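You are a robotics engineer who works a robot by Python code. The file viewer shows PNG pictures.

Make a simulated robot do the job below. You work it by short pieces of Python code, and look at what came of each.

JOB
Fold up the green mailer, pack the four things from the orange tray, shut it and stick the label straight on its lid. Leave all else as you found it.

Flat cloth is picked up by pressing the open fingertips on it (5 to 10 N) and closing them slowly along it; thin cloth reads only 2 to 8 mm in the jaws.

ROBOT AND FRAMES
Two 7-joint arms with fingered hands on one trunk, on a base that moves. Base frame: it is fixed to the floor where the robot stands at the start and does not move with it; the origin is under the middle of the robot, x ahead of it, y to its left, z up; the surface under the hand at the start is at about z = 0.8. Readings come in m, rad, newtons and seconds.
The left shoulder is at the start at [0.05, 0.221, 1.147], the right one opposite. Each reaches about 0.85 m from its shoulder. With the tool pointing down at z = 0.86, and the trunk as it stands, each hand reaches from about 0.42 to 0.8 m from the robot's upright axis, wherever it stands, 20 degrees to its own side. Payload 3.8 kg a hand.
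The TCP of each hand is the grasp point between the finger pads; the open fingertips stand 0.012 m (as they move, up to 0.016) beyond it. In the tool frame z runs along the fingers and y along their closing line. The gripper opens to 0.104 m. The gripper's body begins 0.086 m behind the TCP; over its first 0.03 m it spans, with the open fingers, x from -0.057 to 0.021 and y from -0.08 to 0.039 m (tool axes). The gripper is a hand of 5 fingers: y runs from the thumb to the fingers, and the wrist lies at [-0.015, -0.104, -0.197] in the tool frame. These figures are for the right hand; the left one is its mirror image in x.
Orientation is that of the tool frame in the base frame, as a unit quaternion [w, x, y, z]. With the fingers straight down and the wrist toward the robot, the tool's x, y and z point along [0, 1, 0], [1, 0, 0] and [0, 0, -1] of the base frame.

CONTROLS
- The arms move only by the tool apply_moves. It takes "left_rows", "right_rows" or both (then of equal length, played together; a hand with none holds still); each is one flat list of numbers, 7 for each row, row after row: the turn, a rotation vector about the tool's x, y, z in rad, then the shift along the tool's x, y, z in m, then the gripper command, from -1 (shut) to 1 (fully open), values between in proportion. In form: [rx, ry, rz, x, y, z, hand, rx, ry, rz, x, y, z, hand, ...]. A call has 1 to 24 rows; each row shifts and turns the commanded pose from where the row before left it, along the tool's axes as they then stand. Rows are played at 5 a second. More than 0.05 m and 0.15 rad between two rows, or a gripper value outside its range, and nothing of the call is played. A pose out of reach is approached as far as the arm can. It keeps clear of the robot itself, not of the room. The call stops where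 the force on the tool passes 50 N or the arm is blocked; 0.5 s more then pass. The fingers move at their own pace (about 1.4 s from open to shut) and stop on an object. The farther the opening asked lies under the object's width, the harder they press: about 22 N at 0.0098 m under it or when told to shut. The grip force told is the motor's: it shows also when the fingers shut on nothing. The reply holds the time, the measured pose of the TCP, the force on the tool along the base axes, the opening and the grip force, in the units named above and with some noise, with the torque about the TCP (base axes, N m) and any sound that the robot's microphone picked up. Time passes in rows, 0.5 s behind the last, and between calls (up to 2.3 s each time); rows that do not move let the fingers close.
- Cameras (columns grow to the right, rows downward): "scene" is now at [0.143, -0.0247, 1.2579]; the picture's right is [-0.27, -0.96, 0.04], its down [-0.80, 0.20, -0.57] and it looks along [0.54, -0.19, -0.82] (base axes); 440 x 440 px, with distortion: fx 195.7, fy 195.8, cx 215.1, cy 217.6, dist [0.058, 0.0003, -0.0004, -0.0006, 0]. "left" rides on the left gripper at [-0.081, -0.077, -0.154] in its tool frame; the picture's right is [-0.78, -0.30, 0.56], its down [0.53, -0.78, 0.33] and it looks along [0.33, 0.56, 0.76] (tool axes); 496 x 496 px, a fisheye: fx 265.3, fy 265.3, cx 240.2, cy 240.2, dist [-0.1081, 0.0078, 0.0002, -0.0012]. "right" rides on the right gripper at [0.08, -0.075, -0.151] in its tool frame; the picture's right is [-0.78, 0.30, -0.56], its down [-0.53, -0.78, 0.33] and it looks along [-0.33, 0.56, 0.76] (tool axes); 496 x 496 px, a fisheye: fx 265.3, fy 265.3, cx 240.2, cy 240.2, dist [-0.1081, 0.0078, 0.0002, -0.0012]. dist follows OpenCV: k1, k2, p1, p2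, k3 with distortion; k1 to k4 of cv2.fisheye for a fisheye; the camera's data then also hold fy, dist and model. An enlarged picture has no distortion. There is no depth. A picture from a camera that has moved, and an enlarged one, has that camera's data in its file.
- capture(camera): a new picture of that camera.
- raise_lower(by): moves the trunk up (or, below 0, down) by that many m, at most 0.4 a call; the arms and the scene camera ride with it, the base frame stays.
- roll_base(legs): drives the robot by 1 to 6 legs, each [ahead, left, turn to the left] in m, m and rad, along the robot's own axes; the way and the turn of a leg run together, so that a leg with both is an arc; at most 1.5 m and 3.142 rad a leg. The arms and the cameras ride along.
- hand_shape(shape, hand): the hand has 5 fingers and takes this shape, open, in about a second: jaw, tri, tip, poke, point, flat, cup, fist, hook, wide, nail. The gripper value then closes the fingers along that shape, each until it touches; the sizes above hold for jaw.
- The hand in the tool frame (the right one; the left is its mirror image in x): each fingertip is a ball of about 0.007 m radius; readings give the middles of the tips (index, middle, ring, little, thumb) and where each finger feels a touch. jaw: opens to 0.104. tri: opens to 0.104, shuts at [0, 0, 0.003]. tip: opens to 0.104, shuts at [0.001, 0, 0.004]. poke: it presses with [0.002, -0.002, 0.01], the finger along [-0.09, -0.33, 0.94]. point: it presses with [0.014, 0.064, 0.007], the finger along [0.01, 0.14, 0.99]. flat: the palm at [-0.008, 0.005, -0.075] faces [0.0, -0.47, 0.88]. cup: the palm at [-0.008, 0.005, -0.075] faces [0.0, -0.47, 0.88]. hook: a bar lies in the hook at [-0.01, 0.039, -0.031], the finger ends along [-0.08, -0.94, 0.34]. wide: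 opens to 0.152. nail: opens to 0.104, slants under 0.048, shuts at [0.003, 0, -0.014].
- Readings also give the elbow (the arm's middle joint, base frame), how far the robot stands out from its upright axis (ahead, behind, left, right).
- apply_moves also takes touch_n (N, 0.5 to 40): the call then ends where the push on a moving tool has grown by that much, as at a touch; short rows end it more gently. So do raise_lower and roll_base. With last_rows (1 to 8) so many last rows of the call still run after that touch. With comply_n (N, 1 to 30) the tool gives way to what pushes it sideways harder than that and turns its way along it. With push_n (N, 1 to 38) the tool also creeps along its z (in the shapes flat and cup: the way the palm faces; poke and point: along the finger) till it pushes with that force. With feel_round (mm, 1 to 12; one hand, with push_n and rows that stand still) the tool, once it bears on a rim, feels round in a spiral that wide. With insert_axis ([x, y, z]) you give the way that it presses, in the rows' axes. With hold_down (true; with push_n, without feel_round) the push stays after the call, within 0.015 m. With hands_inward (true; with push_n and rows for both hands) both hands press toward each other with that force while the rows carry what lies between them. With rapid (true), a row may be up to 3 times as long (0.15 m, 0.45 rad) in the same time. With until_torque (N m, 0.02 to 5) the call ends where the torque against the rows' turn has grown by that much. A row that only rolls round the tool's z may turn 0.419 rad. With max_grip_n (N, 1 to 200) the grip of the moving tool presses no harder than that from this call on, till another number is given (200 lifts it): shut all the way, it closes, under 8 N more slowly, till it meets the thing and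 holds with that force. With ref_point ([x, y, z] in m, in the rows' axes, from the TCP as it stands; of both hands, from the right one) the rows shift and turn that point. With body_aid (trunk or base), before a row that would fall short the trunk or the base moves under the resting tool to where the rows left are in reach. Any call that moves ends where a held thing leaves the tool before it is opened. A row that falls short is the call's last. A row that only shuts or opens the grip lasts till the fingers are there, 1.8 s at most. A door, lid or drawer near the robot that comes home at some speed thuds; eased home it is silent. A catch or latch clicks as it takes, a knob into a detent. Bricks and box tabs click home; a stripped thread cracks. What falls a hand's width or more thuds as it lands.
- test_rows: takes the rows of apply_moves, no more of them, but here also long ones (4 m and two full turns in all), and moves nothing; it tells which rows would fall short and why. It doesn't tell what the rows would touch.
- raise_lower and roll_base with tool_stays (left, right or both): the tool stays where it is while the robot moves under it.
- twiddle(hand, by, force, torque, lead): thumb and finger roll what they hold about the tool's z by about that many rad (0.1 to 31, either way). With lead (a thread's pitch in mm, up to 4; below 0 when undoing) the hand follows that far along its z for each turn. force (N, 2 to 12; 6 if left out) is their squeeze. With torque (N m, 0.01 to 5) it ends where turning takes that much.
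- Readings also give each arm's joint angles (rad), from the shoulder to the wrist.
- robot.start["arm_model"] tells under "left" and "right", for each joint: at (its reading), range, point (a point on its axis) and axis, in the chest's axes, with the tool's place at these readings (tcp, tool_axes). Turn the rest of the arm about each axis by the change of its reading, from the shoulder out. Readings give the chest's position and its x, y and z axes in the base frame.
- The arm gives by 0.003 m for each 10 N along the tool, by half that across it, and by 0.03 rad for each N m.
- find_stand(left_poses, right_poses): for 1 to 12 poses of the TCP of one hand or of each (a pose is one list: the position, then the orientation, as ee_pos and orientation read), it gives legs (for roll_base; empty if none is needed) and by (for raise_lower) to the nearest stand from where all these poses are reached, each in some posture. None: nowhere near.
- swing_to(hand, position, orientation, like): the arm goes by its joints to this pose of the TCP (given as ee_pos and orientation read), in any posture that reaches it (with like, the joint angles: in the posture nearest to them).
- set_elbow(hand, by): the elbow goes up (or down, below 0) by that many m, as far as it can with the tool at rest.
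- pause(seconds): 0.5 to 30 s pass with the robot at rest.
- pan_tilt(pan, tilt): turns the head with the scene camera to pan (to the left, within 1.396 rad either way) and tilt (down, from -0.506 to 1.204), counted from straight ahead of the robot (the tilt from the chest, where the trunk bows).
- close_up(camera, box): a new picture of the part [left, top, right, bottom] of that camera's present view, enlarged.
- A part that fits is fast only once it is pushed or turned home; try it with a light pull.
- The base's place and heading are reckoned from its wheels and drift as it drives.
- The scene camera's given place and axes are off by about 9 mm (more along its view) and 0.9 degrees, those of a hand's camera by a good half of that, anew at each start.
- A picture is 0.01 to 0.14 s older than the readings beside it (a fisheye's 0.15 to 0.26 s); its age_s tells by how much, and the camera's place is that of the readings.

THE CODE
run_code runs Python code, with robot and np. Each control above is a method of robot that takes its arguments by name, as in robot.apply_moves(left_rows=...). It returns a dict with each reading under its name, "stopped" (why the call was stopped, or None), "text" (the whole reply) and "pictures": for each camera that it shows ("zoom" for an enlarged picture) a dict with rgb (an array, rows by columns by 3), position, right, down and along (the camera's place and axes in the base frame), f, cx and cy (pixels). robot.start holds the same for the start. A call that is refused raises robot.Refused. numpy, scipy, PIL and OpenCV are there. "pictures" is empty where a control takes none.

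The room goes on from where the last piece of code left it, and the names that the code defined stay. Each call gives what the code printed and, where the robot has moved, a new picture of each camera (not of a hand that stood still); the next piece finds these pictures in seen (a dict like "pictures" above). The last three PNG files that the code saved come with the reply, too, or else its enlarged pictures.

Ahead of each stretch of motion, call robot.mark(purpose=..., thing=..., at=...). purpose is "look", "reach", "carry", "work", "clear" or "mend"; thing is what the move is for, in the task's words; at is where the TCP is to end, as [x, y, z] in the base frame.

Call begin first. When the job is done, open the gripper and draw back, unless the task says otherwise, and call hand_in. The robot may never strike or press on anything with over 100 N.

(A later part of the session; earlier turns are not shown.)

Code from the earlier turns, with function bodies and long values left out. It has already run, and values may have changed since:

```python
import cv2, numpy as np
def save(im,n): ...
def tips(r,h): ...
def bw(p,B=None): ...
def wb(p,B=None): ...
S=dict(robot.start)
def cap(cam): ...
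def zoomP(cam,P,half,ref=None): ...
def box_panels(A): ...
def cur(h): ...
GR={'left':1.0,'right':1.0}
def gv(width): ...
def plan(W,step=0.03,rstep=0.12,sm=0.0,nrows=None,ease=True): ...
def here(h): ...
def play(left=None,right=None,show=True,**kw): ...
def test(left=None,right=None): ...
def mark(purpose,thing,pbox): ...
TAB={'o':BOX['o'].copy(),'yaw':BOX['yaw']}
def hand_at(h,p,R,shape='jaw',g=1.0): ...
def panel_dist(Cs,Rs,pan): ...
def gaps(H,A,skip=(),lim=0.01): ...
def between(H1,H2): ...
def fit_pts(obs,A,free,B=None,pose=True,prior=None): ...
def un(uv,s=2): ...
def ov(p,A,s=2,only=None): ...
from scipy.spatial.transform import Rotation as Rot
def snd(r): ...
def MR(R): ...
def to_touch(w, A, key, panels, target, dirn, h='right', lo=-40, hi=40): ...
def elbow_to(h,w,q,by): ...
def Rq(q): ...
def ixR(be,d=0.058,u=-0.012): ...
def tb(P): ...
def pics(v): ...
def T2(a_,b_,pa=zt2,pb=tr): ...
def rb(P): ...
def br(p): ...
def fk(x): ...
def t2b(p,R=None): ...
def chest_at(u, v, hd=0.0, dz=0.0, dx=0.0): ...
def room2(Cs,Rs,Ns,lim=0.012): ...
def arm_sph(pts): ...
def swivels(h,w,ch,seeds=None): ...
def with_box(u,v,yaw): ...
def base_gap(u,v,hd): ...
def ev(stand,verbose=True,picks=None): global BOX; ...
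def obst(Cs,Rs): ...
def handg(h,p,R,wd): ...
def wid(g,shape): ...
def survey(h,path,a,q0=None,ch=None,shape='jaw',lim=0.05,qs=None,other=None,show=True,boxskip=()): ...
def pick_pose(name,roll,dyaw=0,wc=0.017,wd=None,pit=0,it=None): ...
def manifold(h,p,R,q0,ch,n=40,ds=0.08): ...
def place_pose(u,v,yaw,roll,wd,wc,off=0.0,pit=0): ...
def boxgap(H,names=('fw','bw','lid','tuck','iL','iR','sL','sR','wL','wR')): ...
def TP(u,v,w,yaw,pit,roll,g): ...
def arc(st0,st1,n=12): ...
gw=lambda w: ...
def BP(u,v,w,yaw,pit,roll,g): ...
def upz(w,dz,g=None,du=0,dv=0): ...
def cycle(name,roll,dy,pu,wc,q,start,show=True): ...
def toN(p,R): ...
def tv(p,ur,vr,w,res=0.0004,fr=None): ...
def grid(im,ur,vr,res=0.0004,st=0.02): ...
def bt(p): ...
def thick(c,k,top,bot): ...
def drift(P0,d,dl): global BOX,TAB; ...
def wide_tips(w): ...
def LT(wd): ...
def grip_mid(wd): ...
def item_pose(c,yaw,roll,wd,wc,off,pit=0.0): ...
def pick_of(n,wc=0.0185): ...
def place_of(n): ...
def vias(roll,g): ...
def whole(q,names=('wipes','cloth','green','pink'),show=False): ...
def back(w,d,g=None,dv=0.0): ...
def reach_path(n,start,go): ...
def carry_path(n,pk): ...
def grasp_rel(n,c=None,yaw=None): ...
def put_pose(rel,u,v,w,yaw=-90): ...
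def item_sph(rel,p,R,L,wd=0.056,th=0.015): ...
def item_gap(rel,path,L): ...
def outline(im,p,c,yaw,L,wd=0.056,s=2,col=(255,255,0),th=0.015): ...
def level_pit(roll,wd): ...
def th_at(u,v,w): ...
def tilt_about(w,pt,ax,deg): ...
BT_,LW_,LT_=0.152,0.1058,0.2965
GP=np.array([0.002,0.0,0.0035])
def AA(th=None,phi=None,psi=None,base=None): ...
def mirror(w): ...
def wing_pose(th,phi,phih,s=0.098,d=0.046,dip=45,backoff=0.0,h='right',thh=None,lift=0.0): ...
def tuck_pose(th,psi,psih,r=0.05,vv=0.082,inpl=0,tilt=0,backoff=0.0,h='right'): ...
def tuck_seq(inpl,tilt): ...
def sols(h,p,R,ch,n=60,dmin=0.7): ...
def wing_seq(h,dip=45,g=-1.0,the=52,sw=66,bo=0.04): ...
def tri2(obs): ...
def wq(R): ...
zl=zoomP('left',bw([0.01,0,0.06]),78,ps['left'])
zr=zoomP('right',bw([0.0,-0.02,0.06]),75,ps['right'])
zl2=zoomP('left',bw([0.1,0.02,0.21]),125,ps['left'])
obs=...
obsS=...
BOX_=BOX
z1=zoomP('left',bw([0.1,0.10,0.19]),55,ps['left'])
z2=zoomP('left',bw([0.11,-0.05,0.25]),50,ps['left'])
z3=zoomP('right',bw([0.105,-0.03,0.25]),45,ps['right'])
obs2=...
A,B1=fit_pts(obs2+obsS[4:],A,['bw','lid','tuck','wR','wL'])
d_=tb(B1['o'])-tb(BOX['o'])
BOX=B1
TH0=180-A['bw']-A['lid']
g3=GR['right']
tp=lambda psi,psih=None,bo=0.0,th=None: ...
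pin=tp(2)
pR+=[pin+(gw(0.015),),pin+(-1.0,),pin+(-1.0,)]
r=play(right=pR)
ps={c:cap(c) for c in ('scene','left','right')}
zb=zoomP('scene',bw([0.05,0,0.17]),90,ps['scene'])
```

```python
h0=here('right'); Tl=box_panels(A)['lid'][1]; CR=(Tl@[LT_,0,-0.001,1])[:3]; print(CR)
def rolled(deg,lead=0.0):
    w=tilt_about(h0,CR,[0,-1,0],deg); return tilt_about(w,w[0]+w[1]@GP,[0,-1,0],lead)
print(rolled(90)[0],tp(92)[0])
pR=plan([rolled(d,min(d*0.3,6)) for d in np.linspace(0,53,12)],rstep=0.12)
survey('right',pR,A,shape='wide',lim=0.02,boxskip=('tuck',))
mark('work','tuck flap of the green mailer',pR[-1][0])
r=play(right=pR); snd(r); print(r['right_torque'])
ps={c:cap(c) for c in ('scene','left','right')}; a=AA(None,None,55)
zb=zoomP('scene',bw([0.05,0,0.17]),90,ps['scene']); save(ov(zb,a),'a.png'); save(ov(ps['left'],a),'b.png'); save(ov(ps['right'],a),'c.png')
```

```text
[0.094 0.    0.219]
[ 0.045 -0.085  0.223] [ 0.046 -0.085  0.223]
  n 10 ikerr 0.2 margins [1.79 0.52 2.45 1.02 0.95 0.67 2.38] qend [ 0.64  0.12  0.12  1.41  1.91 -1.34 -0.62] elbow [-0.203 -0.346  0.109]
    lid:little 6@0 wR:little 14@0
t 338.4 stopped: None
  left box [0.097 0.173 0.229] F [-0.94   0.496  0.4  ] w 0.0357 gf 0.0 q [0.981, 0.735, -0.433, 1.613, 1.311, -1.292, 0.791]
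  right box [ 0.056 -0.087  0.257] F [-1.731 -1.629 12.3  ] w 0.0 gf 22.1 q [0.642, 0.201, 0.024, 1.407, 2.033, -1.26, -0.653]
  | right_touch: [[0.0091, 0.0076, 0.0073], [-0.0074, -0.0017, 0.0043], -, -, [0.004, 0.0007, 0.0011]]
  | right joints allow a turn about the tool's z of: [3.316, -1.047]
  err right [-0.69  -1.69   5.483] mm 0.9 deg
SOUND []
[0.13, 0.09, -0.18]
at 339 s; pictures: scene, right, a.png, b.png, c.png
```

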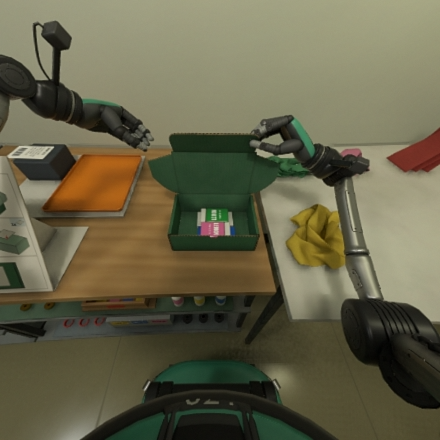

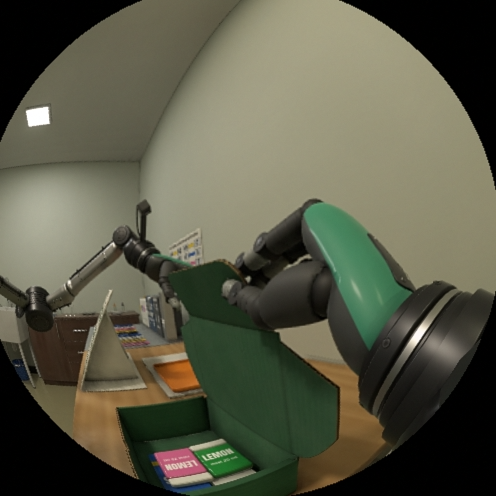

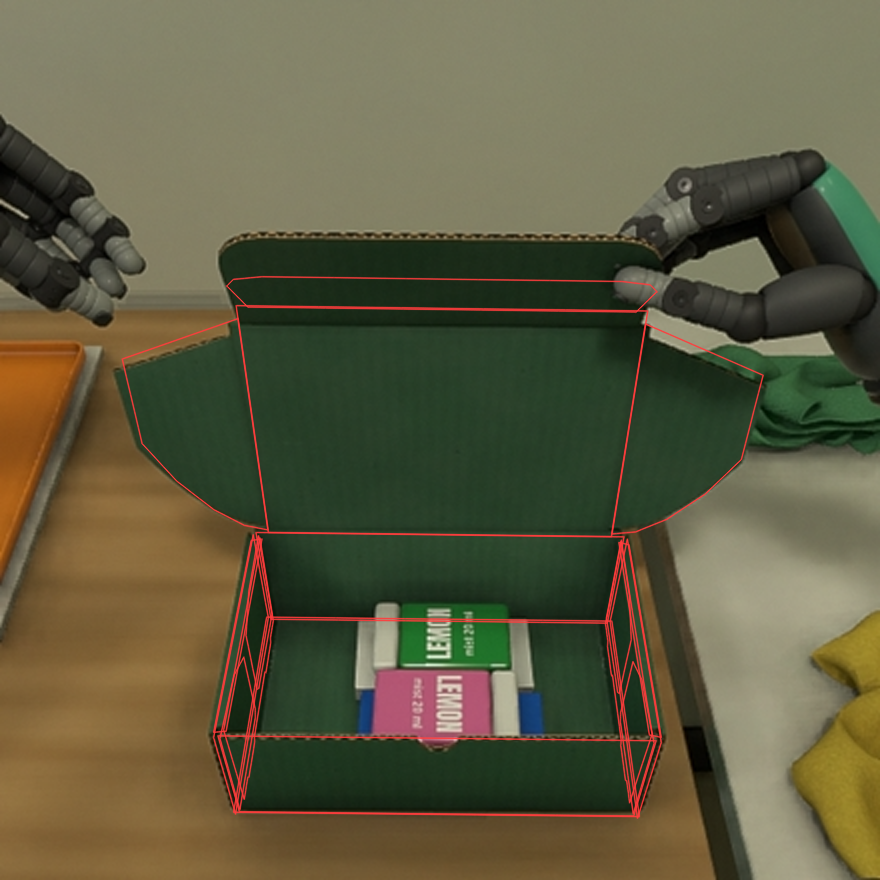

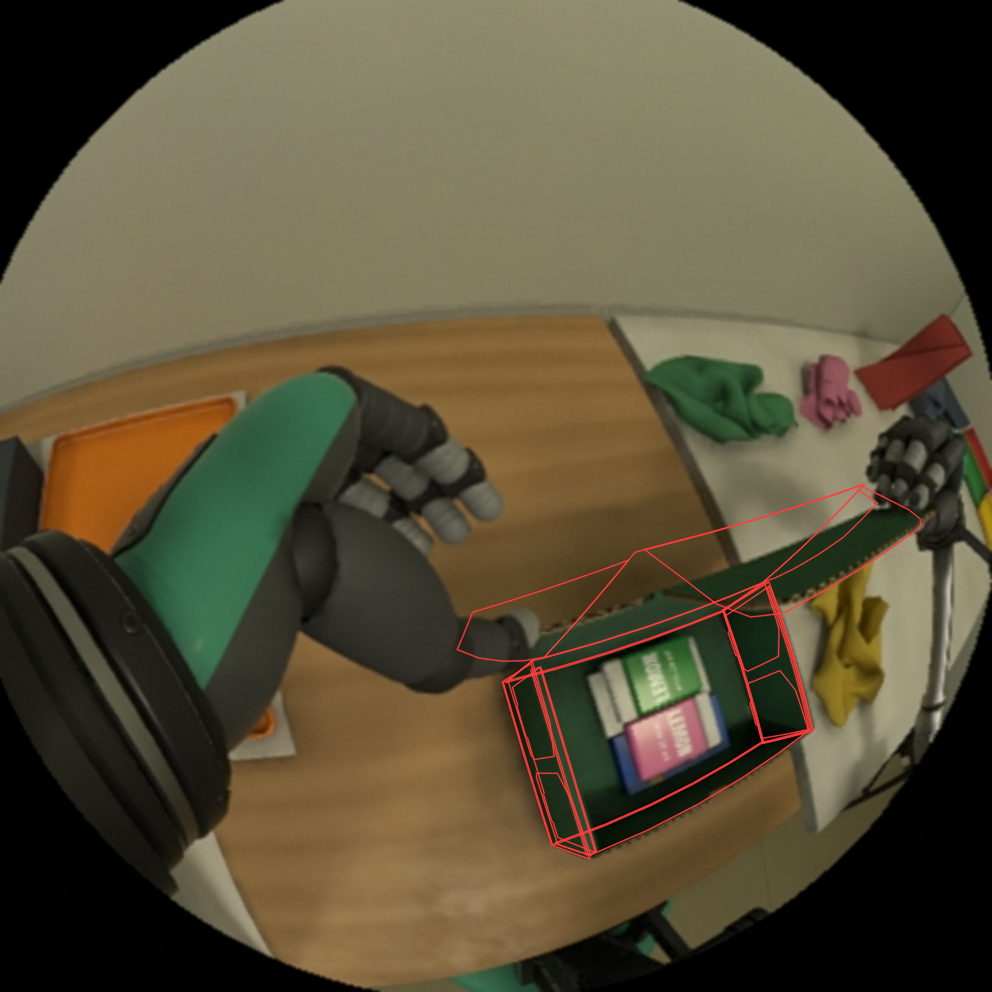

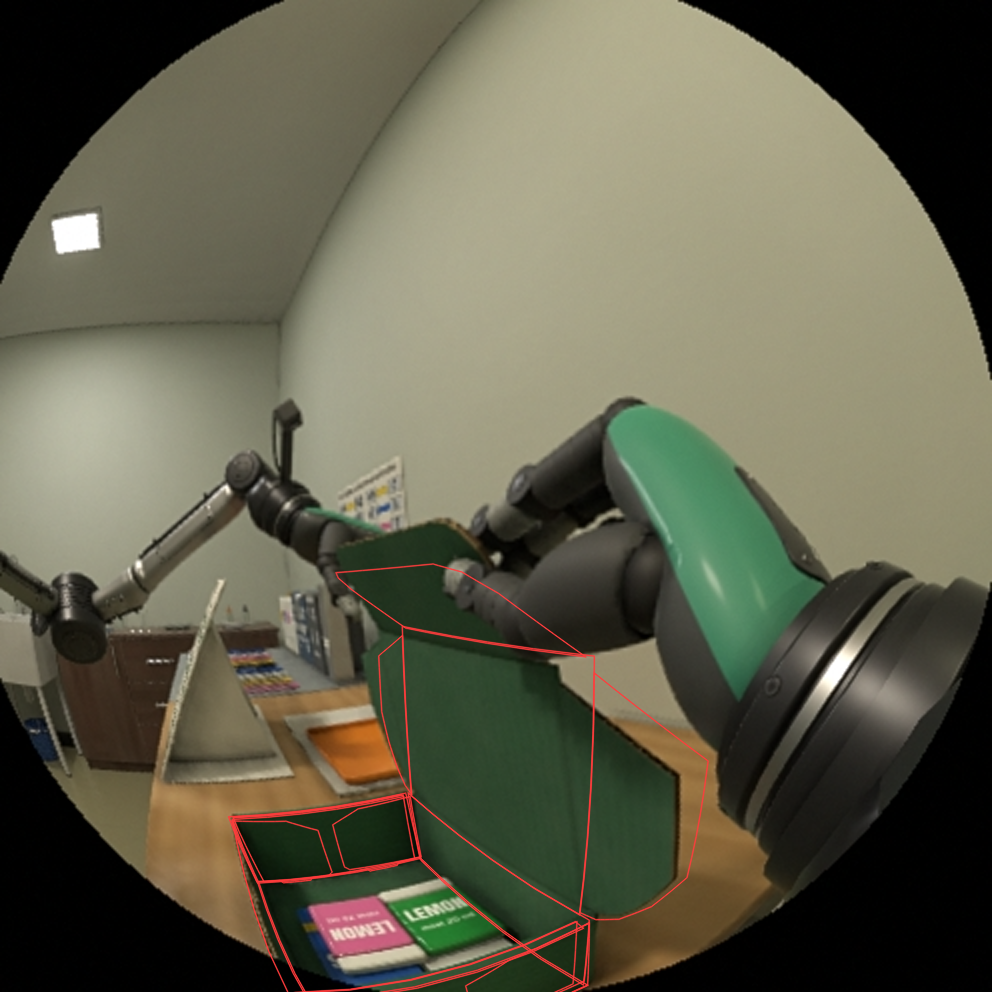

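```python
def lid_obs(zb,pts):
    names={'LL':('lid',(0.2965,0.1058)),'LR':('lid',(0.2965,-0.1058)),'WL':('wL',(0.2652,0.1715)),'WR':('wR',(0.2652,-0.1715)),'TL':('tuck',(0.3655,0.08)),'TR':('tuck',(0.3655,-0.08)),
           'FL':('fw',(-0.1495,0.1135)),'FR':('fw',(-0.1495,-0.1135)),'WL2':('wL',(0.213,0.1715)),'WR2':('wR',(0.213,-0.1715))}
    return [(zb,un(uv))+names[k] for k,uv in pts.items()]
o=lid_obs(zb,{'LL':(231,322),'LR':(650,326),'WL':(116,370),'TL':(262,238),'TR':(622,243)})+lid_obs(ps['right'],{'LR':(558,668),'WR':(678,776),'TR':(437,521)})
a,_=fit_pts(o,A,['lid','tuck'],pose=False); print(180-a['bw']-a['lid'])
T=box_panels(a)['tuck'][1]; print((np.linalg.inv(T)@np.c_[wb(tips(S,'right')),np.ones(5)].T).T[:,:3]-[LT_,0,0])
```

```text
fit [] {'lid': 2.7, 'tuck': 27.9} res mm [0.4 0.9 0.6 2.1 1.8 2.1 1.6 1.1]
89.60260266918452
[[ 0.052 -0.079 -0.006]
 [ 0.034 -0.084 -0.008]
 [ 0.017 -0.088 -0.01 ]
 [ 0.007 -0.098 -0.023]
 [ 0.047 -0.086  0.005]]
at 339 s; pictures: none, as the robot has not moved
```

```python
c0=pR[-1]
def tk(th,psi,roll_abs):
    P=(box_panels(AA(th,None,psi))['tuck'][1]@[LT_+0.0485,-0.082,-0.001,1])[:3]; R=rolled(roll_abs)[1]
    return (P-R@GP,R,-1.0)
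W=[c0]+[tk(93,ps_,ra) for ps_,ra in ((65,71),(78,83),(90,94),(102,105),(114,116))]
pR2=plan(W,rstep=0.12)
Q,b,e,mg=survey('right',pR2,AA(93,None,110),shape='wide',lim=0.04,boxskip=('tuck',))
print([gaps(hand_at('right',w[0],w[1],'jaw',-1),AA(93,None,ps_),skip=('tuck',),lim=0.012) for w,ps_ in zip(W[1:],(65,78,90,102,114))])
if b['yellow/a'][0]>0.02 and b['yellow/h'][0]>0.02:
    mark('work','tuck flap of the green mailer',pR2[-1][0])
    r=play(right=pR2); snd(r); print(r['right_torque'],r['right_ft_force'])
    ps={c:cap(c) for c in ('scene','left','right')}; a=AA(93,None,112)
    zb=zoomP('scene',bw([0.05,0,0.15]),90,ps['scene']); save(ov(zb,a),'a.png'); save(ov(ps['left'],a),'b.png'); save(ov(ps['right'],a),'c.png')
```

```text
n 10 ikerr 0.2 margins [1.79 0.53 2.49 1.   0.76 0.22 1.25] qend [ 0.8   0.13  0.07  1.03  2.08 -1.78 -1.75] elbow [-0.169 -0.349  0.138]
    lid:little 6@10 wR:little 15@10
[['lid:little 9.4'], ['lid:little 8.6'], ['lid:little 7.6'], ['lid:little 6.6'], ['lid:little 5.6']]
t 340.9 stopped: None
  left box [0.097 0.173 0.23 ] F [ 0.797 -0.123  0.7  ] w 0.0357 gf 0.0 q [0.983, 0.735, -0.433, 1.613, 1.311, -1.293, 0.791]
  right box [ 0.042 -0.085  0.209] F [ 0.243 -1.192 10.3  ] w 0.0 gf 22.3 q [0.799, 0.232, -0.091, 1.045, 2.255, -1.703, -1.806]
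  | right_touch: [[0.0074, 0.0023, 0.0058], [-0.0108, 0.0005, 0.005], [-0.0278, -0.0025, 0.0016], -, [0.0009, -0.0012, 0.0012]]
  | right joints allow a turn about the tool's z of: [1.745, -1.222]
  err right [-0.627  0.485  4.918] mm 1.3 deg
SOUND []
[0.02, -0.27, -0.15] [-0.2, -1.2, 10.3]
at 341 s; pictures: scene, right, a.png, b.png, c.png
```

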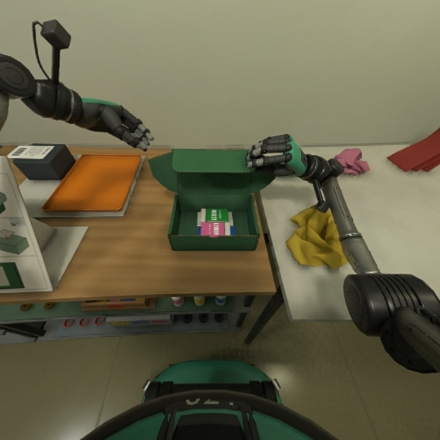

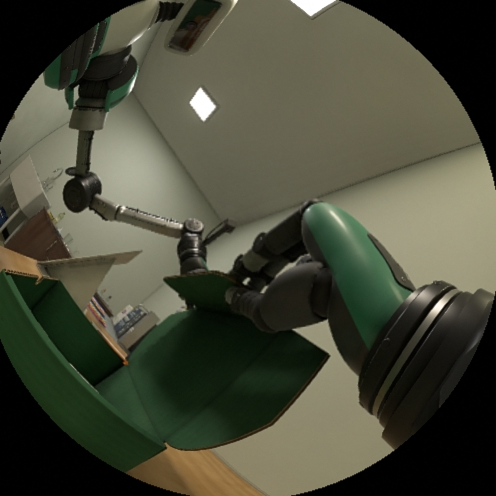

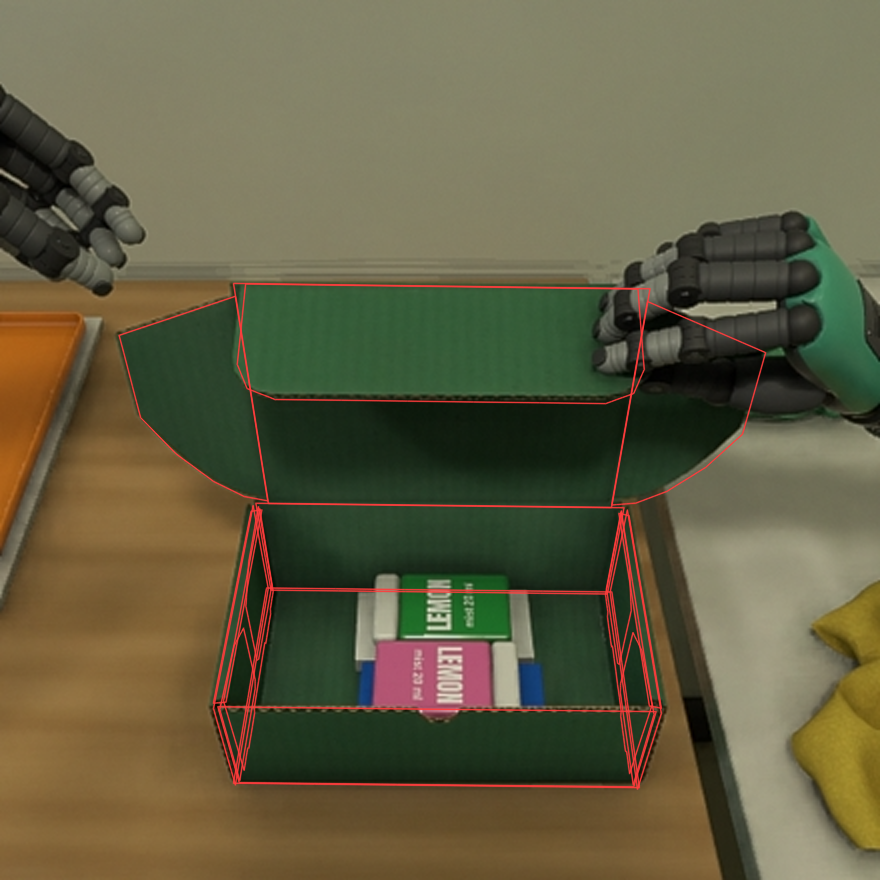

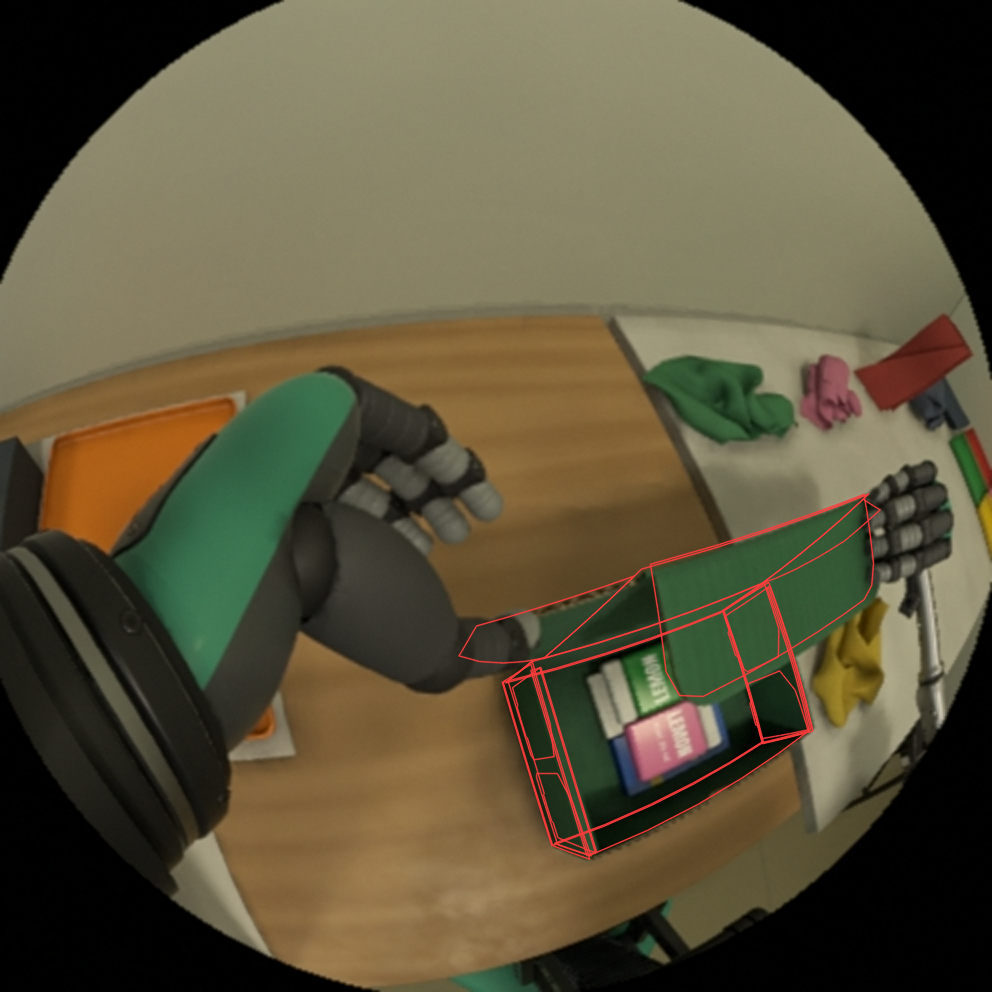

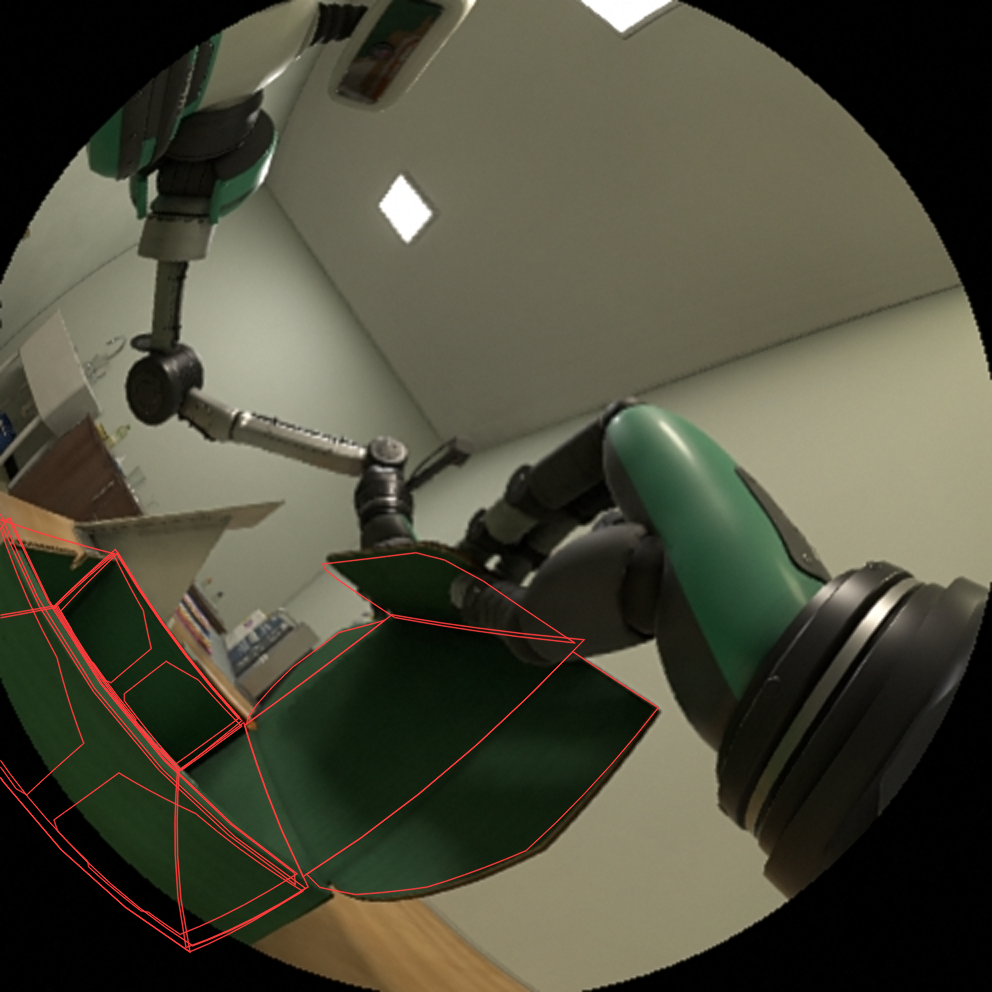

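```python
c0=pR2[-1]; g3=gw(0.036)
o1=tk(93,95,98); o2=tk(93,75,78); o3=tk(93.5,54,56)
bo=lambda w,d,g:(w[0]-w[1][:,2]*d,w[1],g)
RPRE=wing_pose(94,4,4,s=0.153,d=0.058)+(g3,)
mid=(np.array([0.068,-0.16,0.252]),Rot.from_matrix([o3[1],RPRE[1]]).mean().as_matrix(),g3)
W=[c0,o1[:2]+(gw(0.008),),o2[:2]+(gw(0.028),),o3[:2]+(g3,),bo(o3,0.04,g3),mid,RPRE]
pR=plan(W[:4],rstep=0.14,ease=False)+plan(W[3:],step=0.025,rstep=0.14,sm=0.02)[1:]
Q,b,e,mg=survey('right',pR,AA(94,None,55),shape='wide',lim=0.03,boxskip=('tuck',))
for ps_ in (40,55,70): print(ps_,[round(panel_dist(*handg('right',w[0],w[1],wid(w[2],'wide'))[:2],box_panels(AA(94,None,ps_))['tuck'])[0].min()*1000) for w in pR[6:]])
if min(b['wR/h'][0],b['lid/h'][0])>0.003:
    mark('reach','right wing of the green mailer',RPRE[0])
    r=play(right=pR); snd(r)
    ps={c:cap(c) for c in ('scene','left','right')}; a=AA(94,None,55)
    zb=zoomP('scene',bw([0.05,0,0.15]),90,ps['scene']); save(ov(zb,a),'a.png'); save(ov(ps['left'],a),'b.png'); save(ov(ps['right'],a),'c.png')
```

```text
n 20 ikerr 0.2 margins [1.75 0.64 1.89 0.72 0.57 0.3  1.2 ] qend [ 1.04  1.   -0.67  1.78  1.41 -1.02  0.93] elbow [-0.215 -0.545  0.259]
    lid:little 7@0 wR:little 16@0
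40 [-7, -7, 0, 2, 10, 18, 24, 31, 39, 45, 47, 49, 52, 54, 56]
55 [-2, 6, 14, 15, 21, 27, 32, 38, 44, 49, 50, 50, 52, 54, 56]
70 [11, 10, 4, 2, 16, 28, 35, 41, 47, 52, 51, 51, 52, 54, 56]
t 345.4 stopped: None
  left box [0.099 0.173 0.228] F [0.  0.  0.7] w 0.0357 gf 0.0 q [0.981, 0.735, -0.433, 1.613, 1.311, -1.292, 0.791]
  right box [ 0.085 -0.168  0.229] F [ 0.89  -0.087 -0.1  ] w 0.0333 gf 0.0 q [1.019, 0.983, -0.639, 1.775, 1.396, -1.042, 0.925]
  | right joints allow a turn about the tool's z of: [2.269, -2.094]
  err right [ 0.518 -0.344 -0.027] mm 0.2 deg
SOUND []
at 345 s; pictures: scene, right, a.png, b.png, c.png
```

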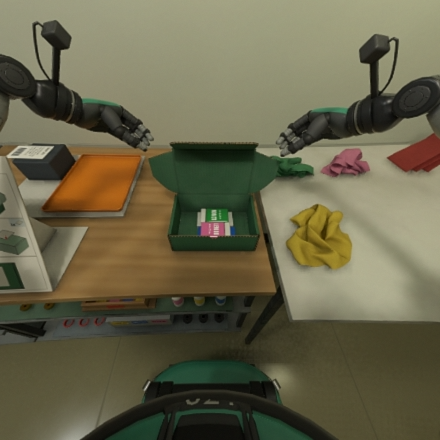

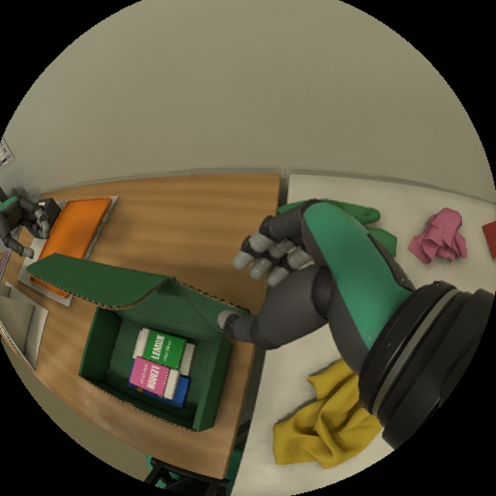

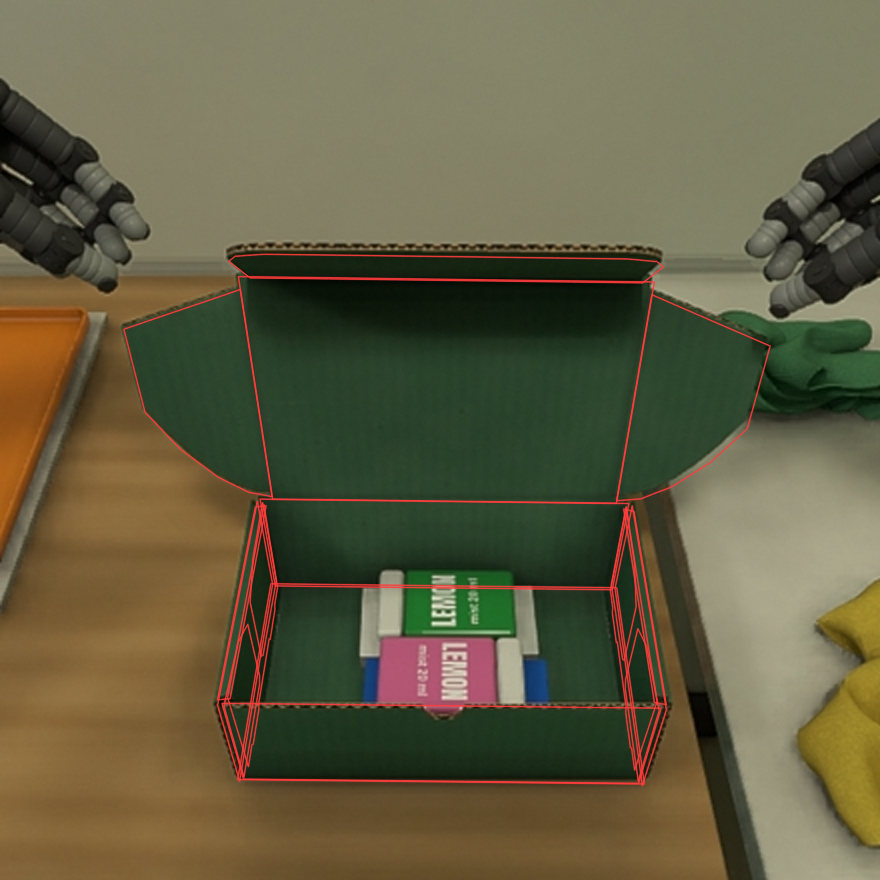

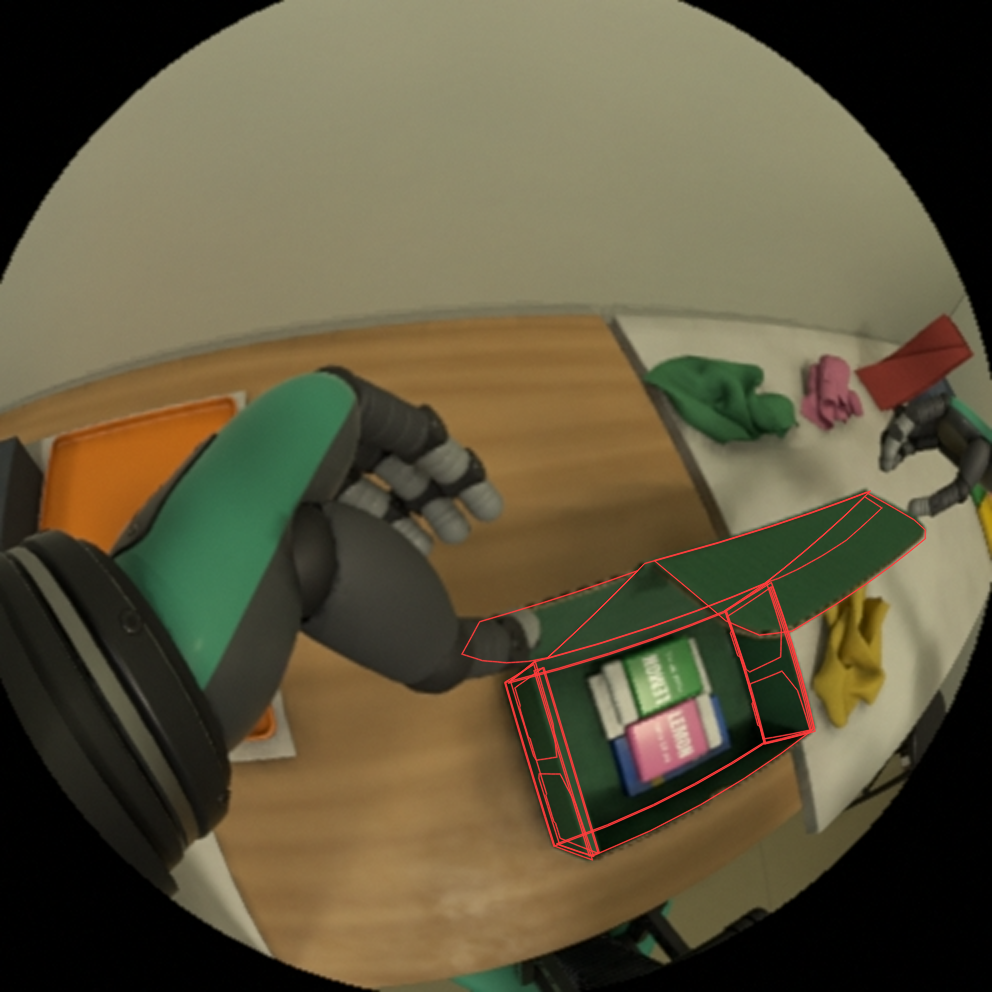

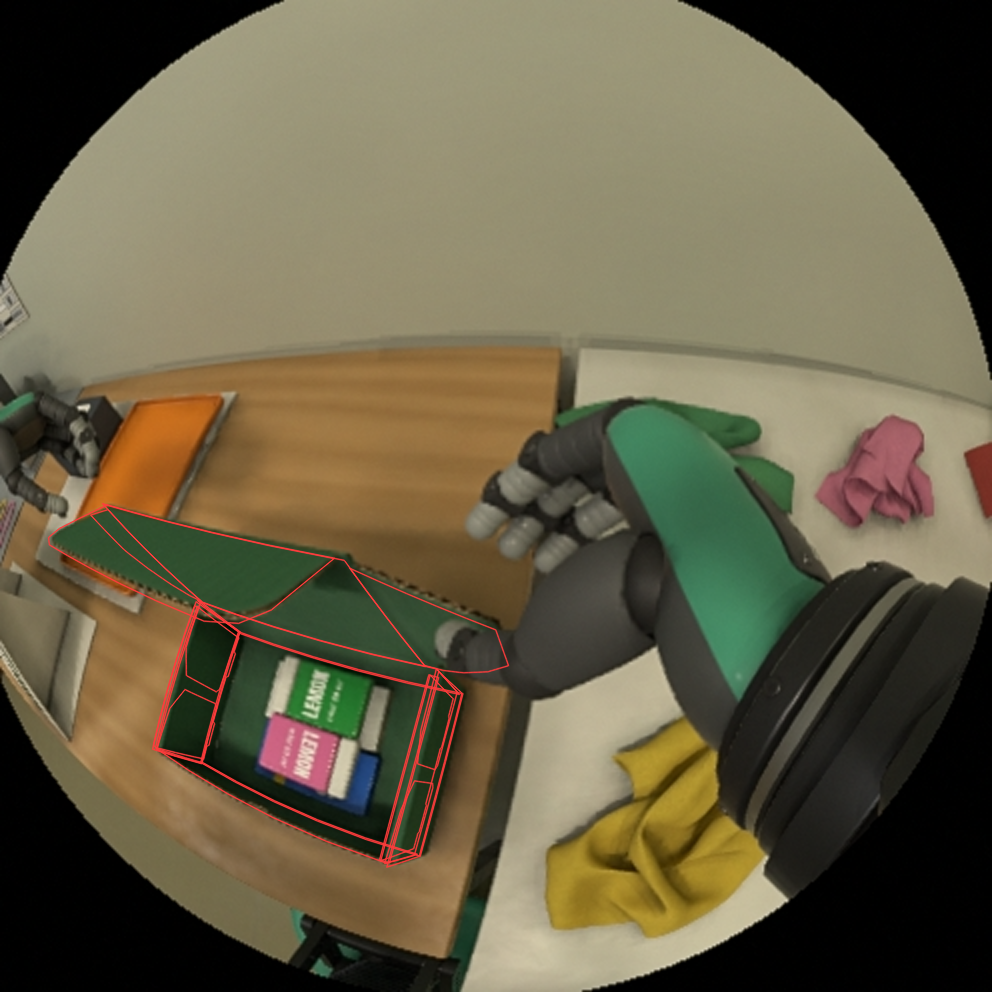

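```python
A=AA(94.3,None,52); A['wL']=-1.0; A['wR']=5.0; TH0=94.3
SW=64
keys=((TH0,15,15),(TH0,30,30),(TH0,45,44),(TH0,60,SW-10),(TH0-1,80,SW-3),(91,100,SW),(80,100,SW),(70,100,SW),(60,100,SW),(52,100,SW))
seq={}
for h,ph0 in (('left',-1),('right',5)):
    pin=wing_pose(TH0,ph0,ph0,h=h)
    down=plan([here(h),wing_pose(TH0,ph0,ph0,s=0.135,d=0.054,h=h)+(g3,),pin+(g3,)],nrows=5,sm=0.02)
    fold=[pin+(-1.0,)]+[wing_pose(th,phi,ph,h=h)+(-1.0,) for th,phi,ph in keys]
    seq[h]=(down,fold); print(h)
    Q=survey(h,down,A,shape='wide',lim=0.04)[0]
    Q=survey(h,plan(fold),A,q0=Q[-1],shape='wide',lim=0.06,boxskip=tuple(box_panels(A)))[0]
for (th,phi,ph),wl,wr in zip(keys,seq['left'][1][1:],seq['right'][1][1:]):
    H=hand_at('right',wr[0],wr[1],'jaw',gv(0.002)); print(th,phi,gaps(H,AA(th,phi),skip=('wR',),lim=0.015),between(H,hand_at('left',wl[0],wl[1],'jaw',gv(0.002))))
tt=test(left=seq['left'][0]+seq['left'][1],right=seq['right'][0]+seq['right'][1])
```

```text
left
  n 5 ikerr 0.2 margins [1.97 1.13 2.13 0.82 1.55 0.72 2.21] qend [ 0.81  0.74 -0.43  1.69  1.28 -1.14  0.71] elbow [-0.224  0.321  0.19 ]
    wL:middle 15@3 card:forearm 24@5 lid:index 39@5
  n 17 ikerr 0.1 margins [1.68 0.88 1.32 0.23 1.58 0.14 0.23] qend [ 0.53  0.67 -1.24  2.15 -1.02 -1.58  2.77] elbow [-0.281  0.29   0.124]
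    card:forearm 24@0 card:wrist 48@0
right
  n 5 ikerr 0.1 margins [1.95 1.38 1.89 0.71 1.46 0.96 2.05] qend [ 0.91  0.98 -0.68  1.81  1.31 -0.92  0.96] elbow [-0.225 -0.543  0.237]
    wR:middle 15@5 lid:index 39@5
  n 16 ikerr 0.1 margins [1.89 1.02 1.12 0.21 1.55 0.13 0.13] qend [ 0.74  0.73 -1.45  2.16 -0.92 -1.72  2.87] elbow [-0.23  -0.482  0.154]
    
94.3 15 [] index-index 278
94.3 30 [] cam-cam 253
94.3 45 [] cam-cam 190
94.3 60 [] cam-cam 137
93.3 80 [] cam-cam 84
91 100 [] cam-cam 43
80 100 [] cam-cam 43
70 100 [] cam-cam 43
60 100 [] cam-cam 43
52 100 ['oR:little 7.5', 'sR:little 7.0', 'iR:little 10.1'] cam-cam 43
TEST 16 rows: every row is in reach
left fingertips at the last pose, as now bent (base frame): [[0.543, -0.146, 0.935], [0.544, -0.141, 0.919], [0.543, -0.133, 0.905], [0.535, -0.119, 0.893], [0.51, -0.18, 0.916]]
right fingertips at the last pose, as now bent (base frame): [[0.46, -0.367, 0.934], [0.457, -0.371, 0.918], [0.45, -0.376, 0.903], [0.436, -0.382, 0.891], [0.458, -0.319, 0.915]]
at 345 s; pictures: scene
```

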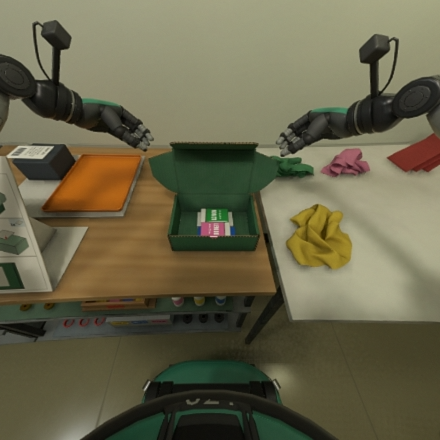

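```python
cl=lambda P:P+[P[-1][:2]+(gw(0.015),),P[-1][:2]+(-1.0,),P[-1][:2]+(-1.0,)]
mark('reach','wings of the green mailer',seq['right'][0][-1][0])
r=play(left=cl(seq['left'][0]),right=cl(seq['right'][0]),max_grip_n=200); snd(r)
ps={c:cap(c) for c in ('scene','left','right')}
zb=zoomP('scene',bw([0.05,0,0.15]),95,ps['scene']); save(ov(zb,A),'a.png'); save(ov(ps['left'],A),'b.png'); save(ov(ps['right'],A),'c.png')
```

```text
t 349.1 stopped: None
  left box [0.087 0.154 0.174] F [ 0.216  0.833 -0.4  ] w 0.0 gf 21.6 q [0.806, 0.744, -0.421, 1.696, 1.281, -1.136, 0.714]
  right box [ 0.082 -0.155  0.173] F [-0.647 -1.105 -0.5  ] w 0.0 gf 22.1 q [0.906, 0.979, -0.672, 1.812, 1.3, -0.925, 0.96]
  | left_mean force: [0.07, 0.03, 0.11]
  | left_touch: [[-0.0041, 0.0008, 0.0053], [0.0118, -0.0003, 0.0036], [0.0259, -0.0021, 0.0014], -, [0.0, -0.0017, 0.0023]]
  | right_mean force: [-0.07, -0.39, 0.22]
  | right_touch: [[0.007, 0.0024, 0.0047], [-0.0097, 0.0003, 0.0041], [-0.0261, 0.0002, 0.0081], -, [-0.0004, -0.0012, 0.003]]
  | left joints allow a turn about the tool's z of: [1.92, -2.269]
  | right joints allow a turn about the tool's z of: [2.443, -2.269]
  err left [-0.292 -1.495 -0.357] mm 0.3 deg
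  err right [ 0.069  0.299 -1.048] mm 0.2 deg
SOUND []
at 349 s; pictures: scene, right, left, a.png, b.png, c.png
```

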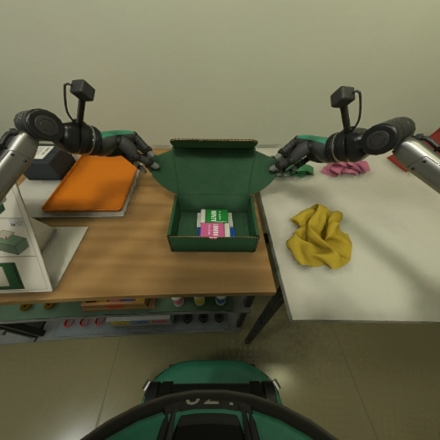

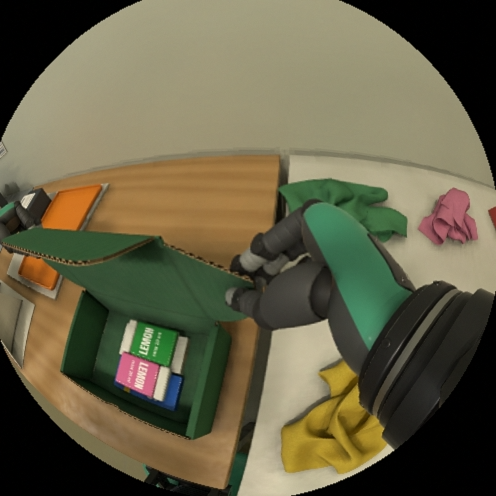

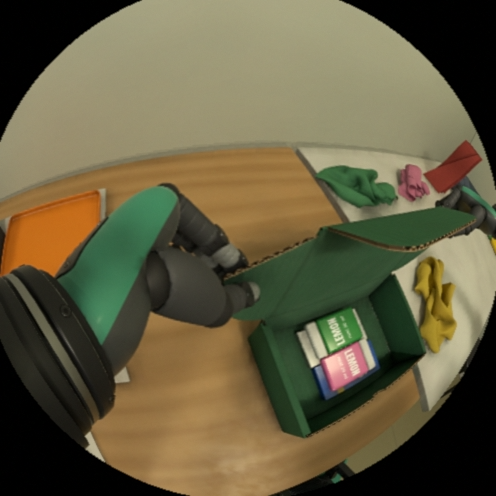

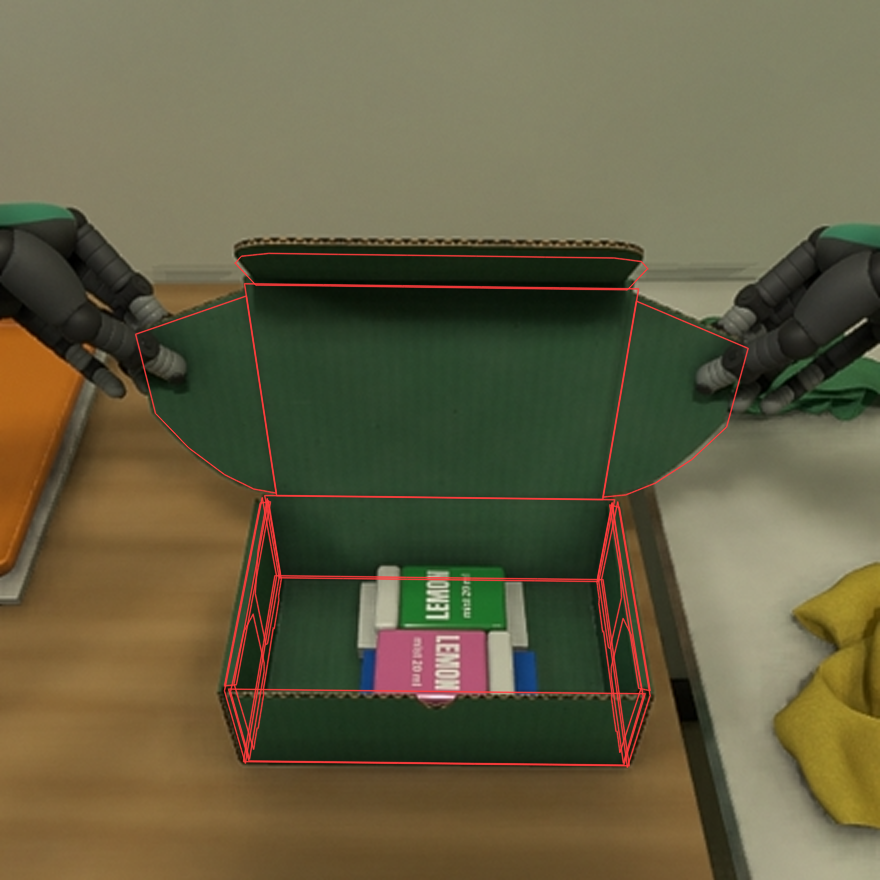

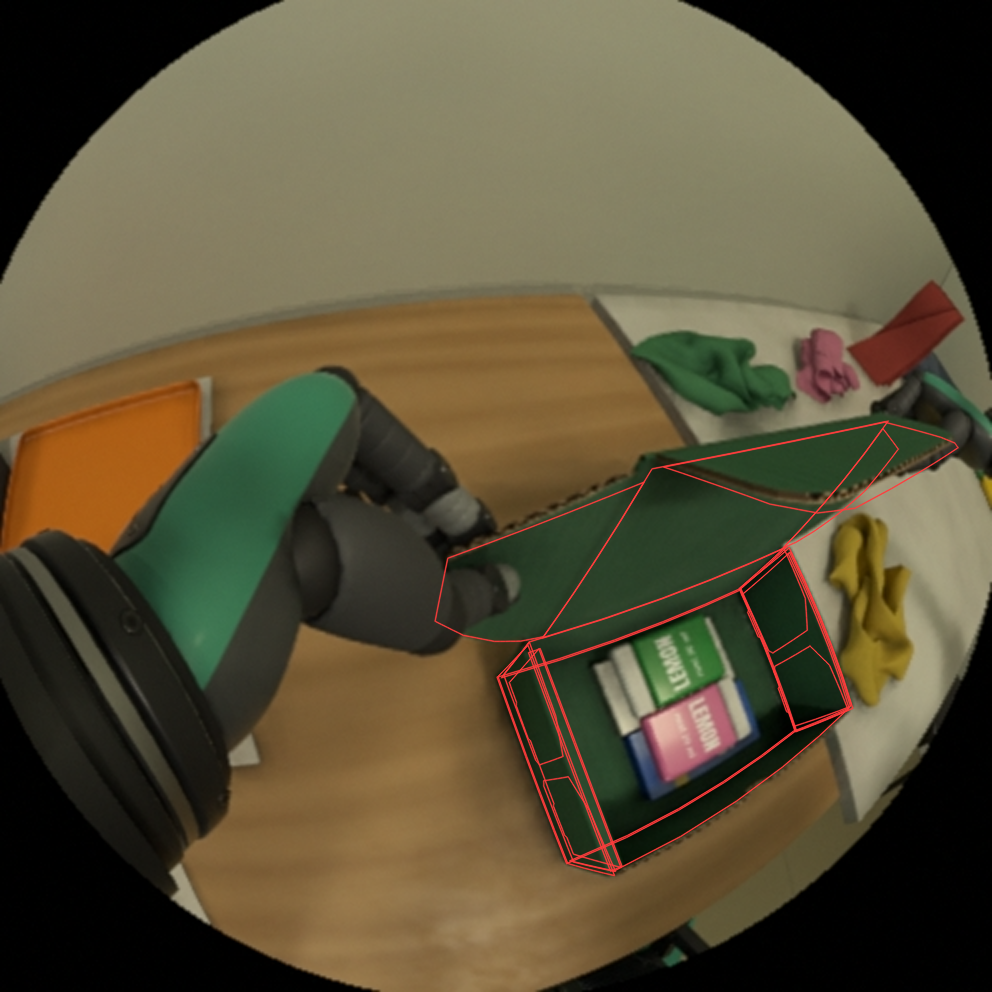

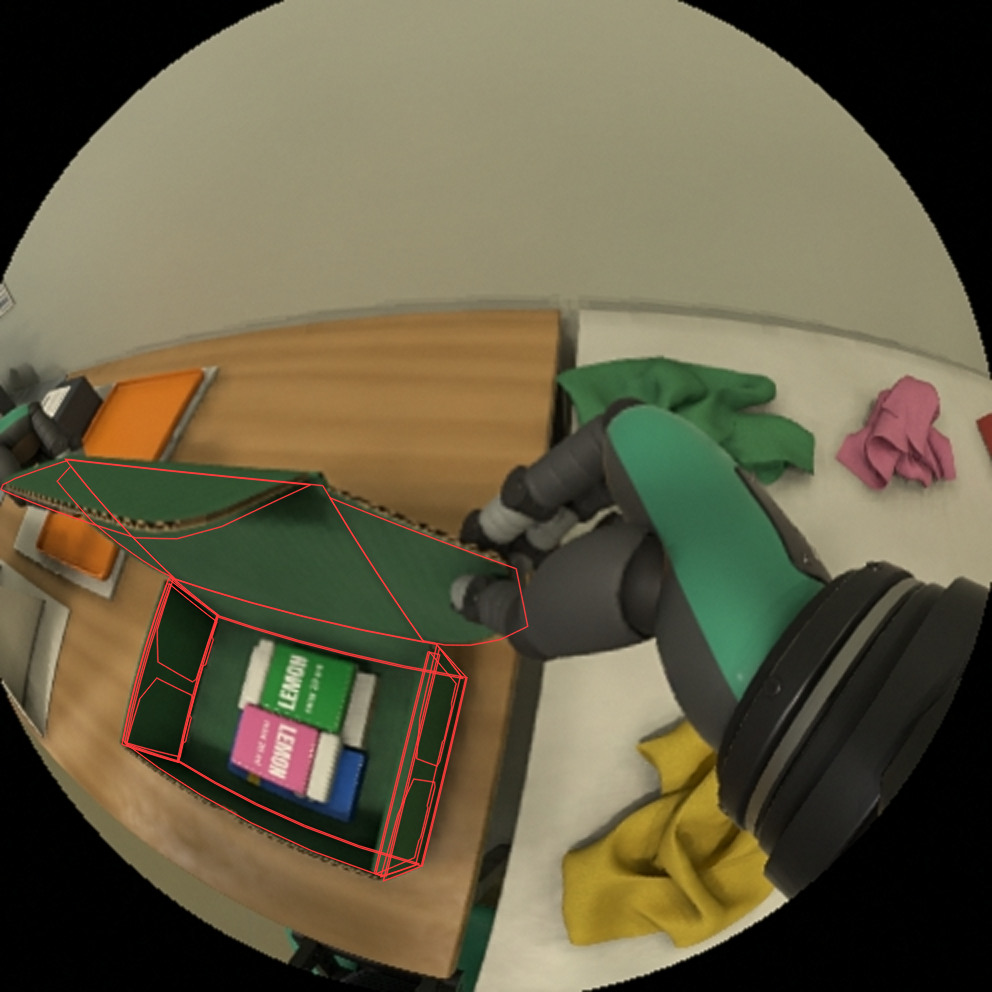

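```python
pL=plan([here('left')]+seq['left'][1][1:7],nrows=13); pR=plan([here('right')]+seq['right'][1][1:7],nrows=13)
print(max(Rot.from_matrix(a[1].T@b[1]).magnitude() for a,b in zip(pL[:-1],pL[1:])))
mark('work','wings of the green mailer',pR[-1][0])
r=play(left=pL,right=pR); snd(r); print(r['left_torque'],r['right_torque'])
ps={c:cap(c) for c in ('scene','left','right')}; a=AA(91,100,48)
zb=zoomP('scene',bw([0.03,0,0.13]),85,ps['scene']); save(ov(zb,a),'a.png'); save(ov(ps['left'],a),'b.png'); save(ov(ps['right'],a),'c.png')
```

```text
0.09560637155857118
t 352.2 stopped: None
  left box [0.031 0.107 0.179] F [-1.567  8.825  2.2  ] w 0.0 gf 21.7 q [0.791, 0.447, -0.808, 2.178, -0.106, -1.904, 2.108]
  right box [ 0.031 -0.103  0.178] F [ 1.697 -7.489  0.4  ] w 0.0 gf 22.2 q [0.965, 0.59, -0.974, 2.189, 0.08, -1.909, 2.309]
  | left_touch: [[-0.0069, 0.0049, 0.0069], [0.0077, 0.0007, 0.0078], -, -, [0.0, -0.0024, 0.0013]]
  | right_touch: [[0.0048, 0.0061, 0.0069], [-0.0067, 0.003, 0.0101], -, -, [-0.0001, -0.0033, -0.0033]]
  | left joints allow a turn about the tool's z of: [6.283, -0.175]
  | right joints allow a turn about the tool's z of: [0.175, -6.283]
  err left [-0.386  7.14   3.962] mm 1.1 deg
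  err right [-0.117 -3.24   2.662] mm 0.8 deg
SOUND []
[0.11, -0.15, 0.37] [-0.19, -0.01, -0.3]
at 352 s; pictures: scene, right, left, a.png, b.png, c.png
```

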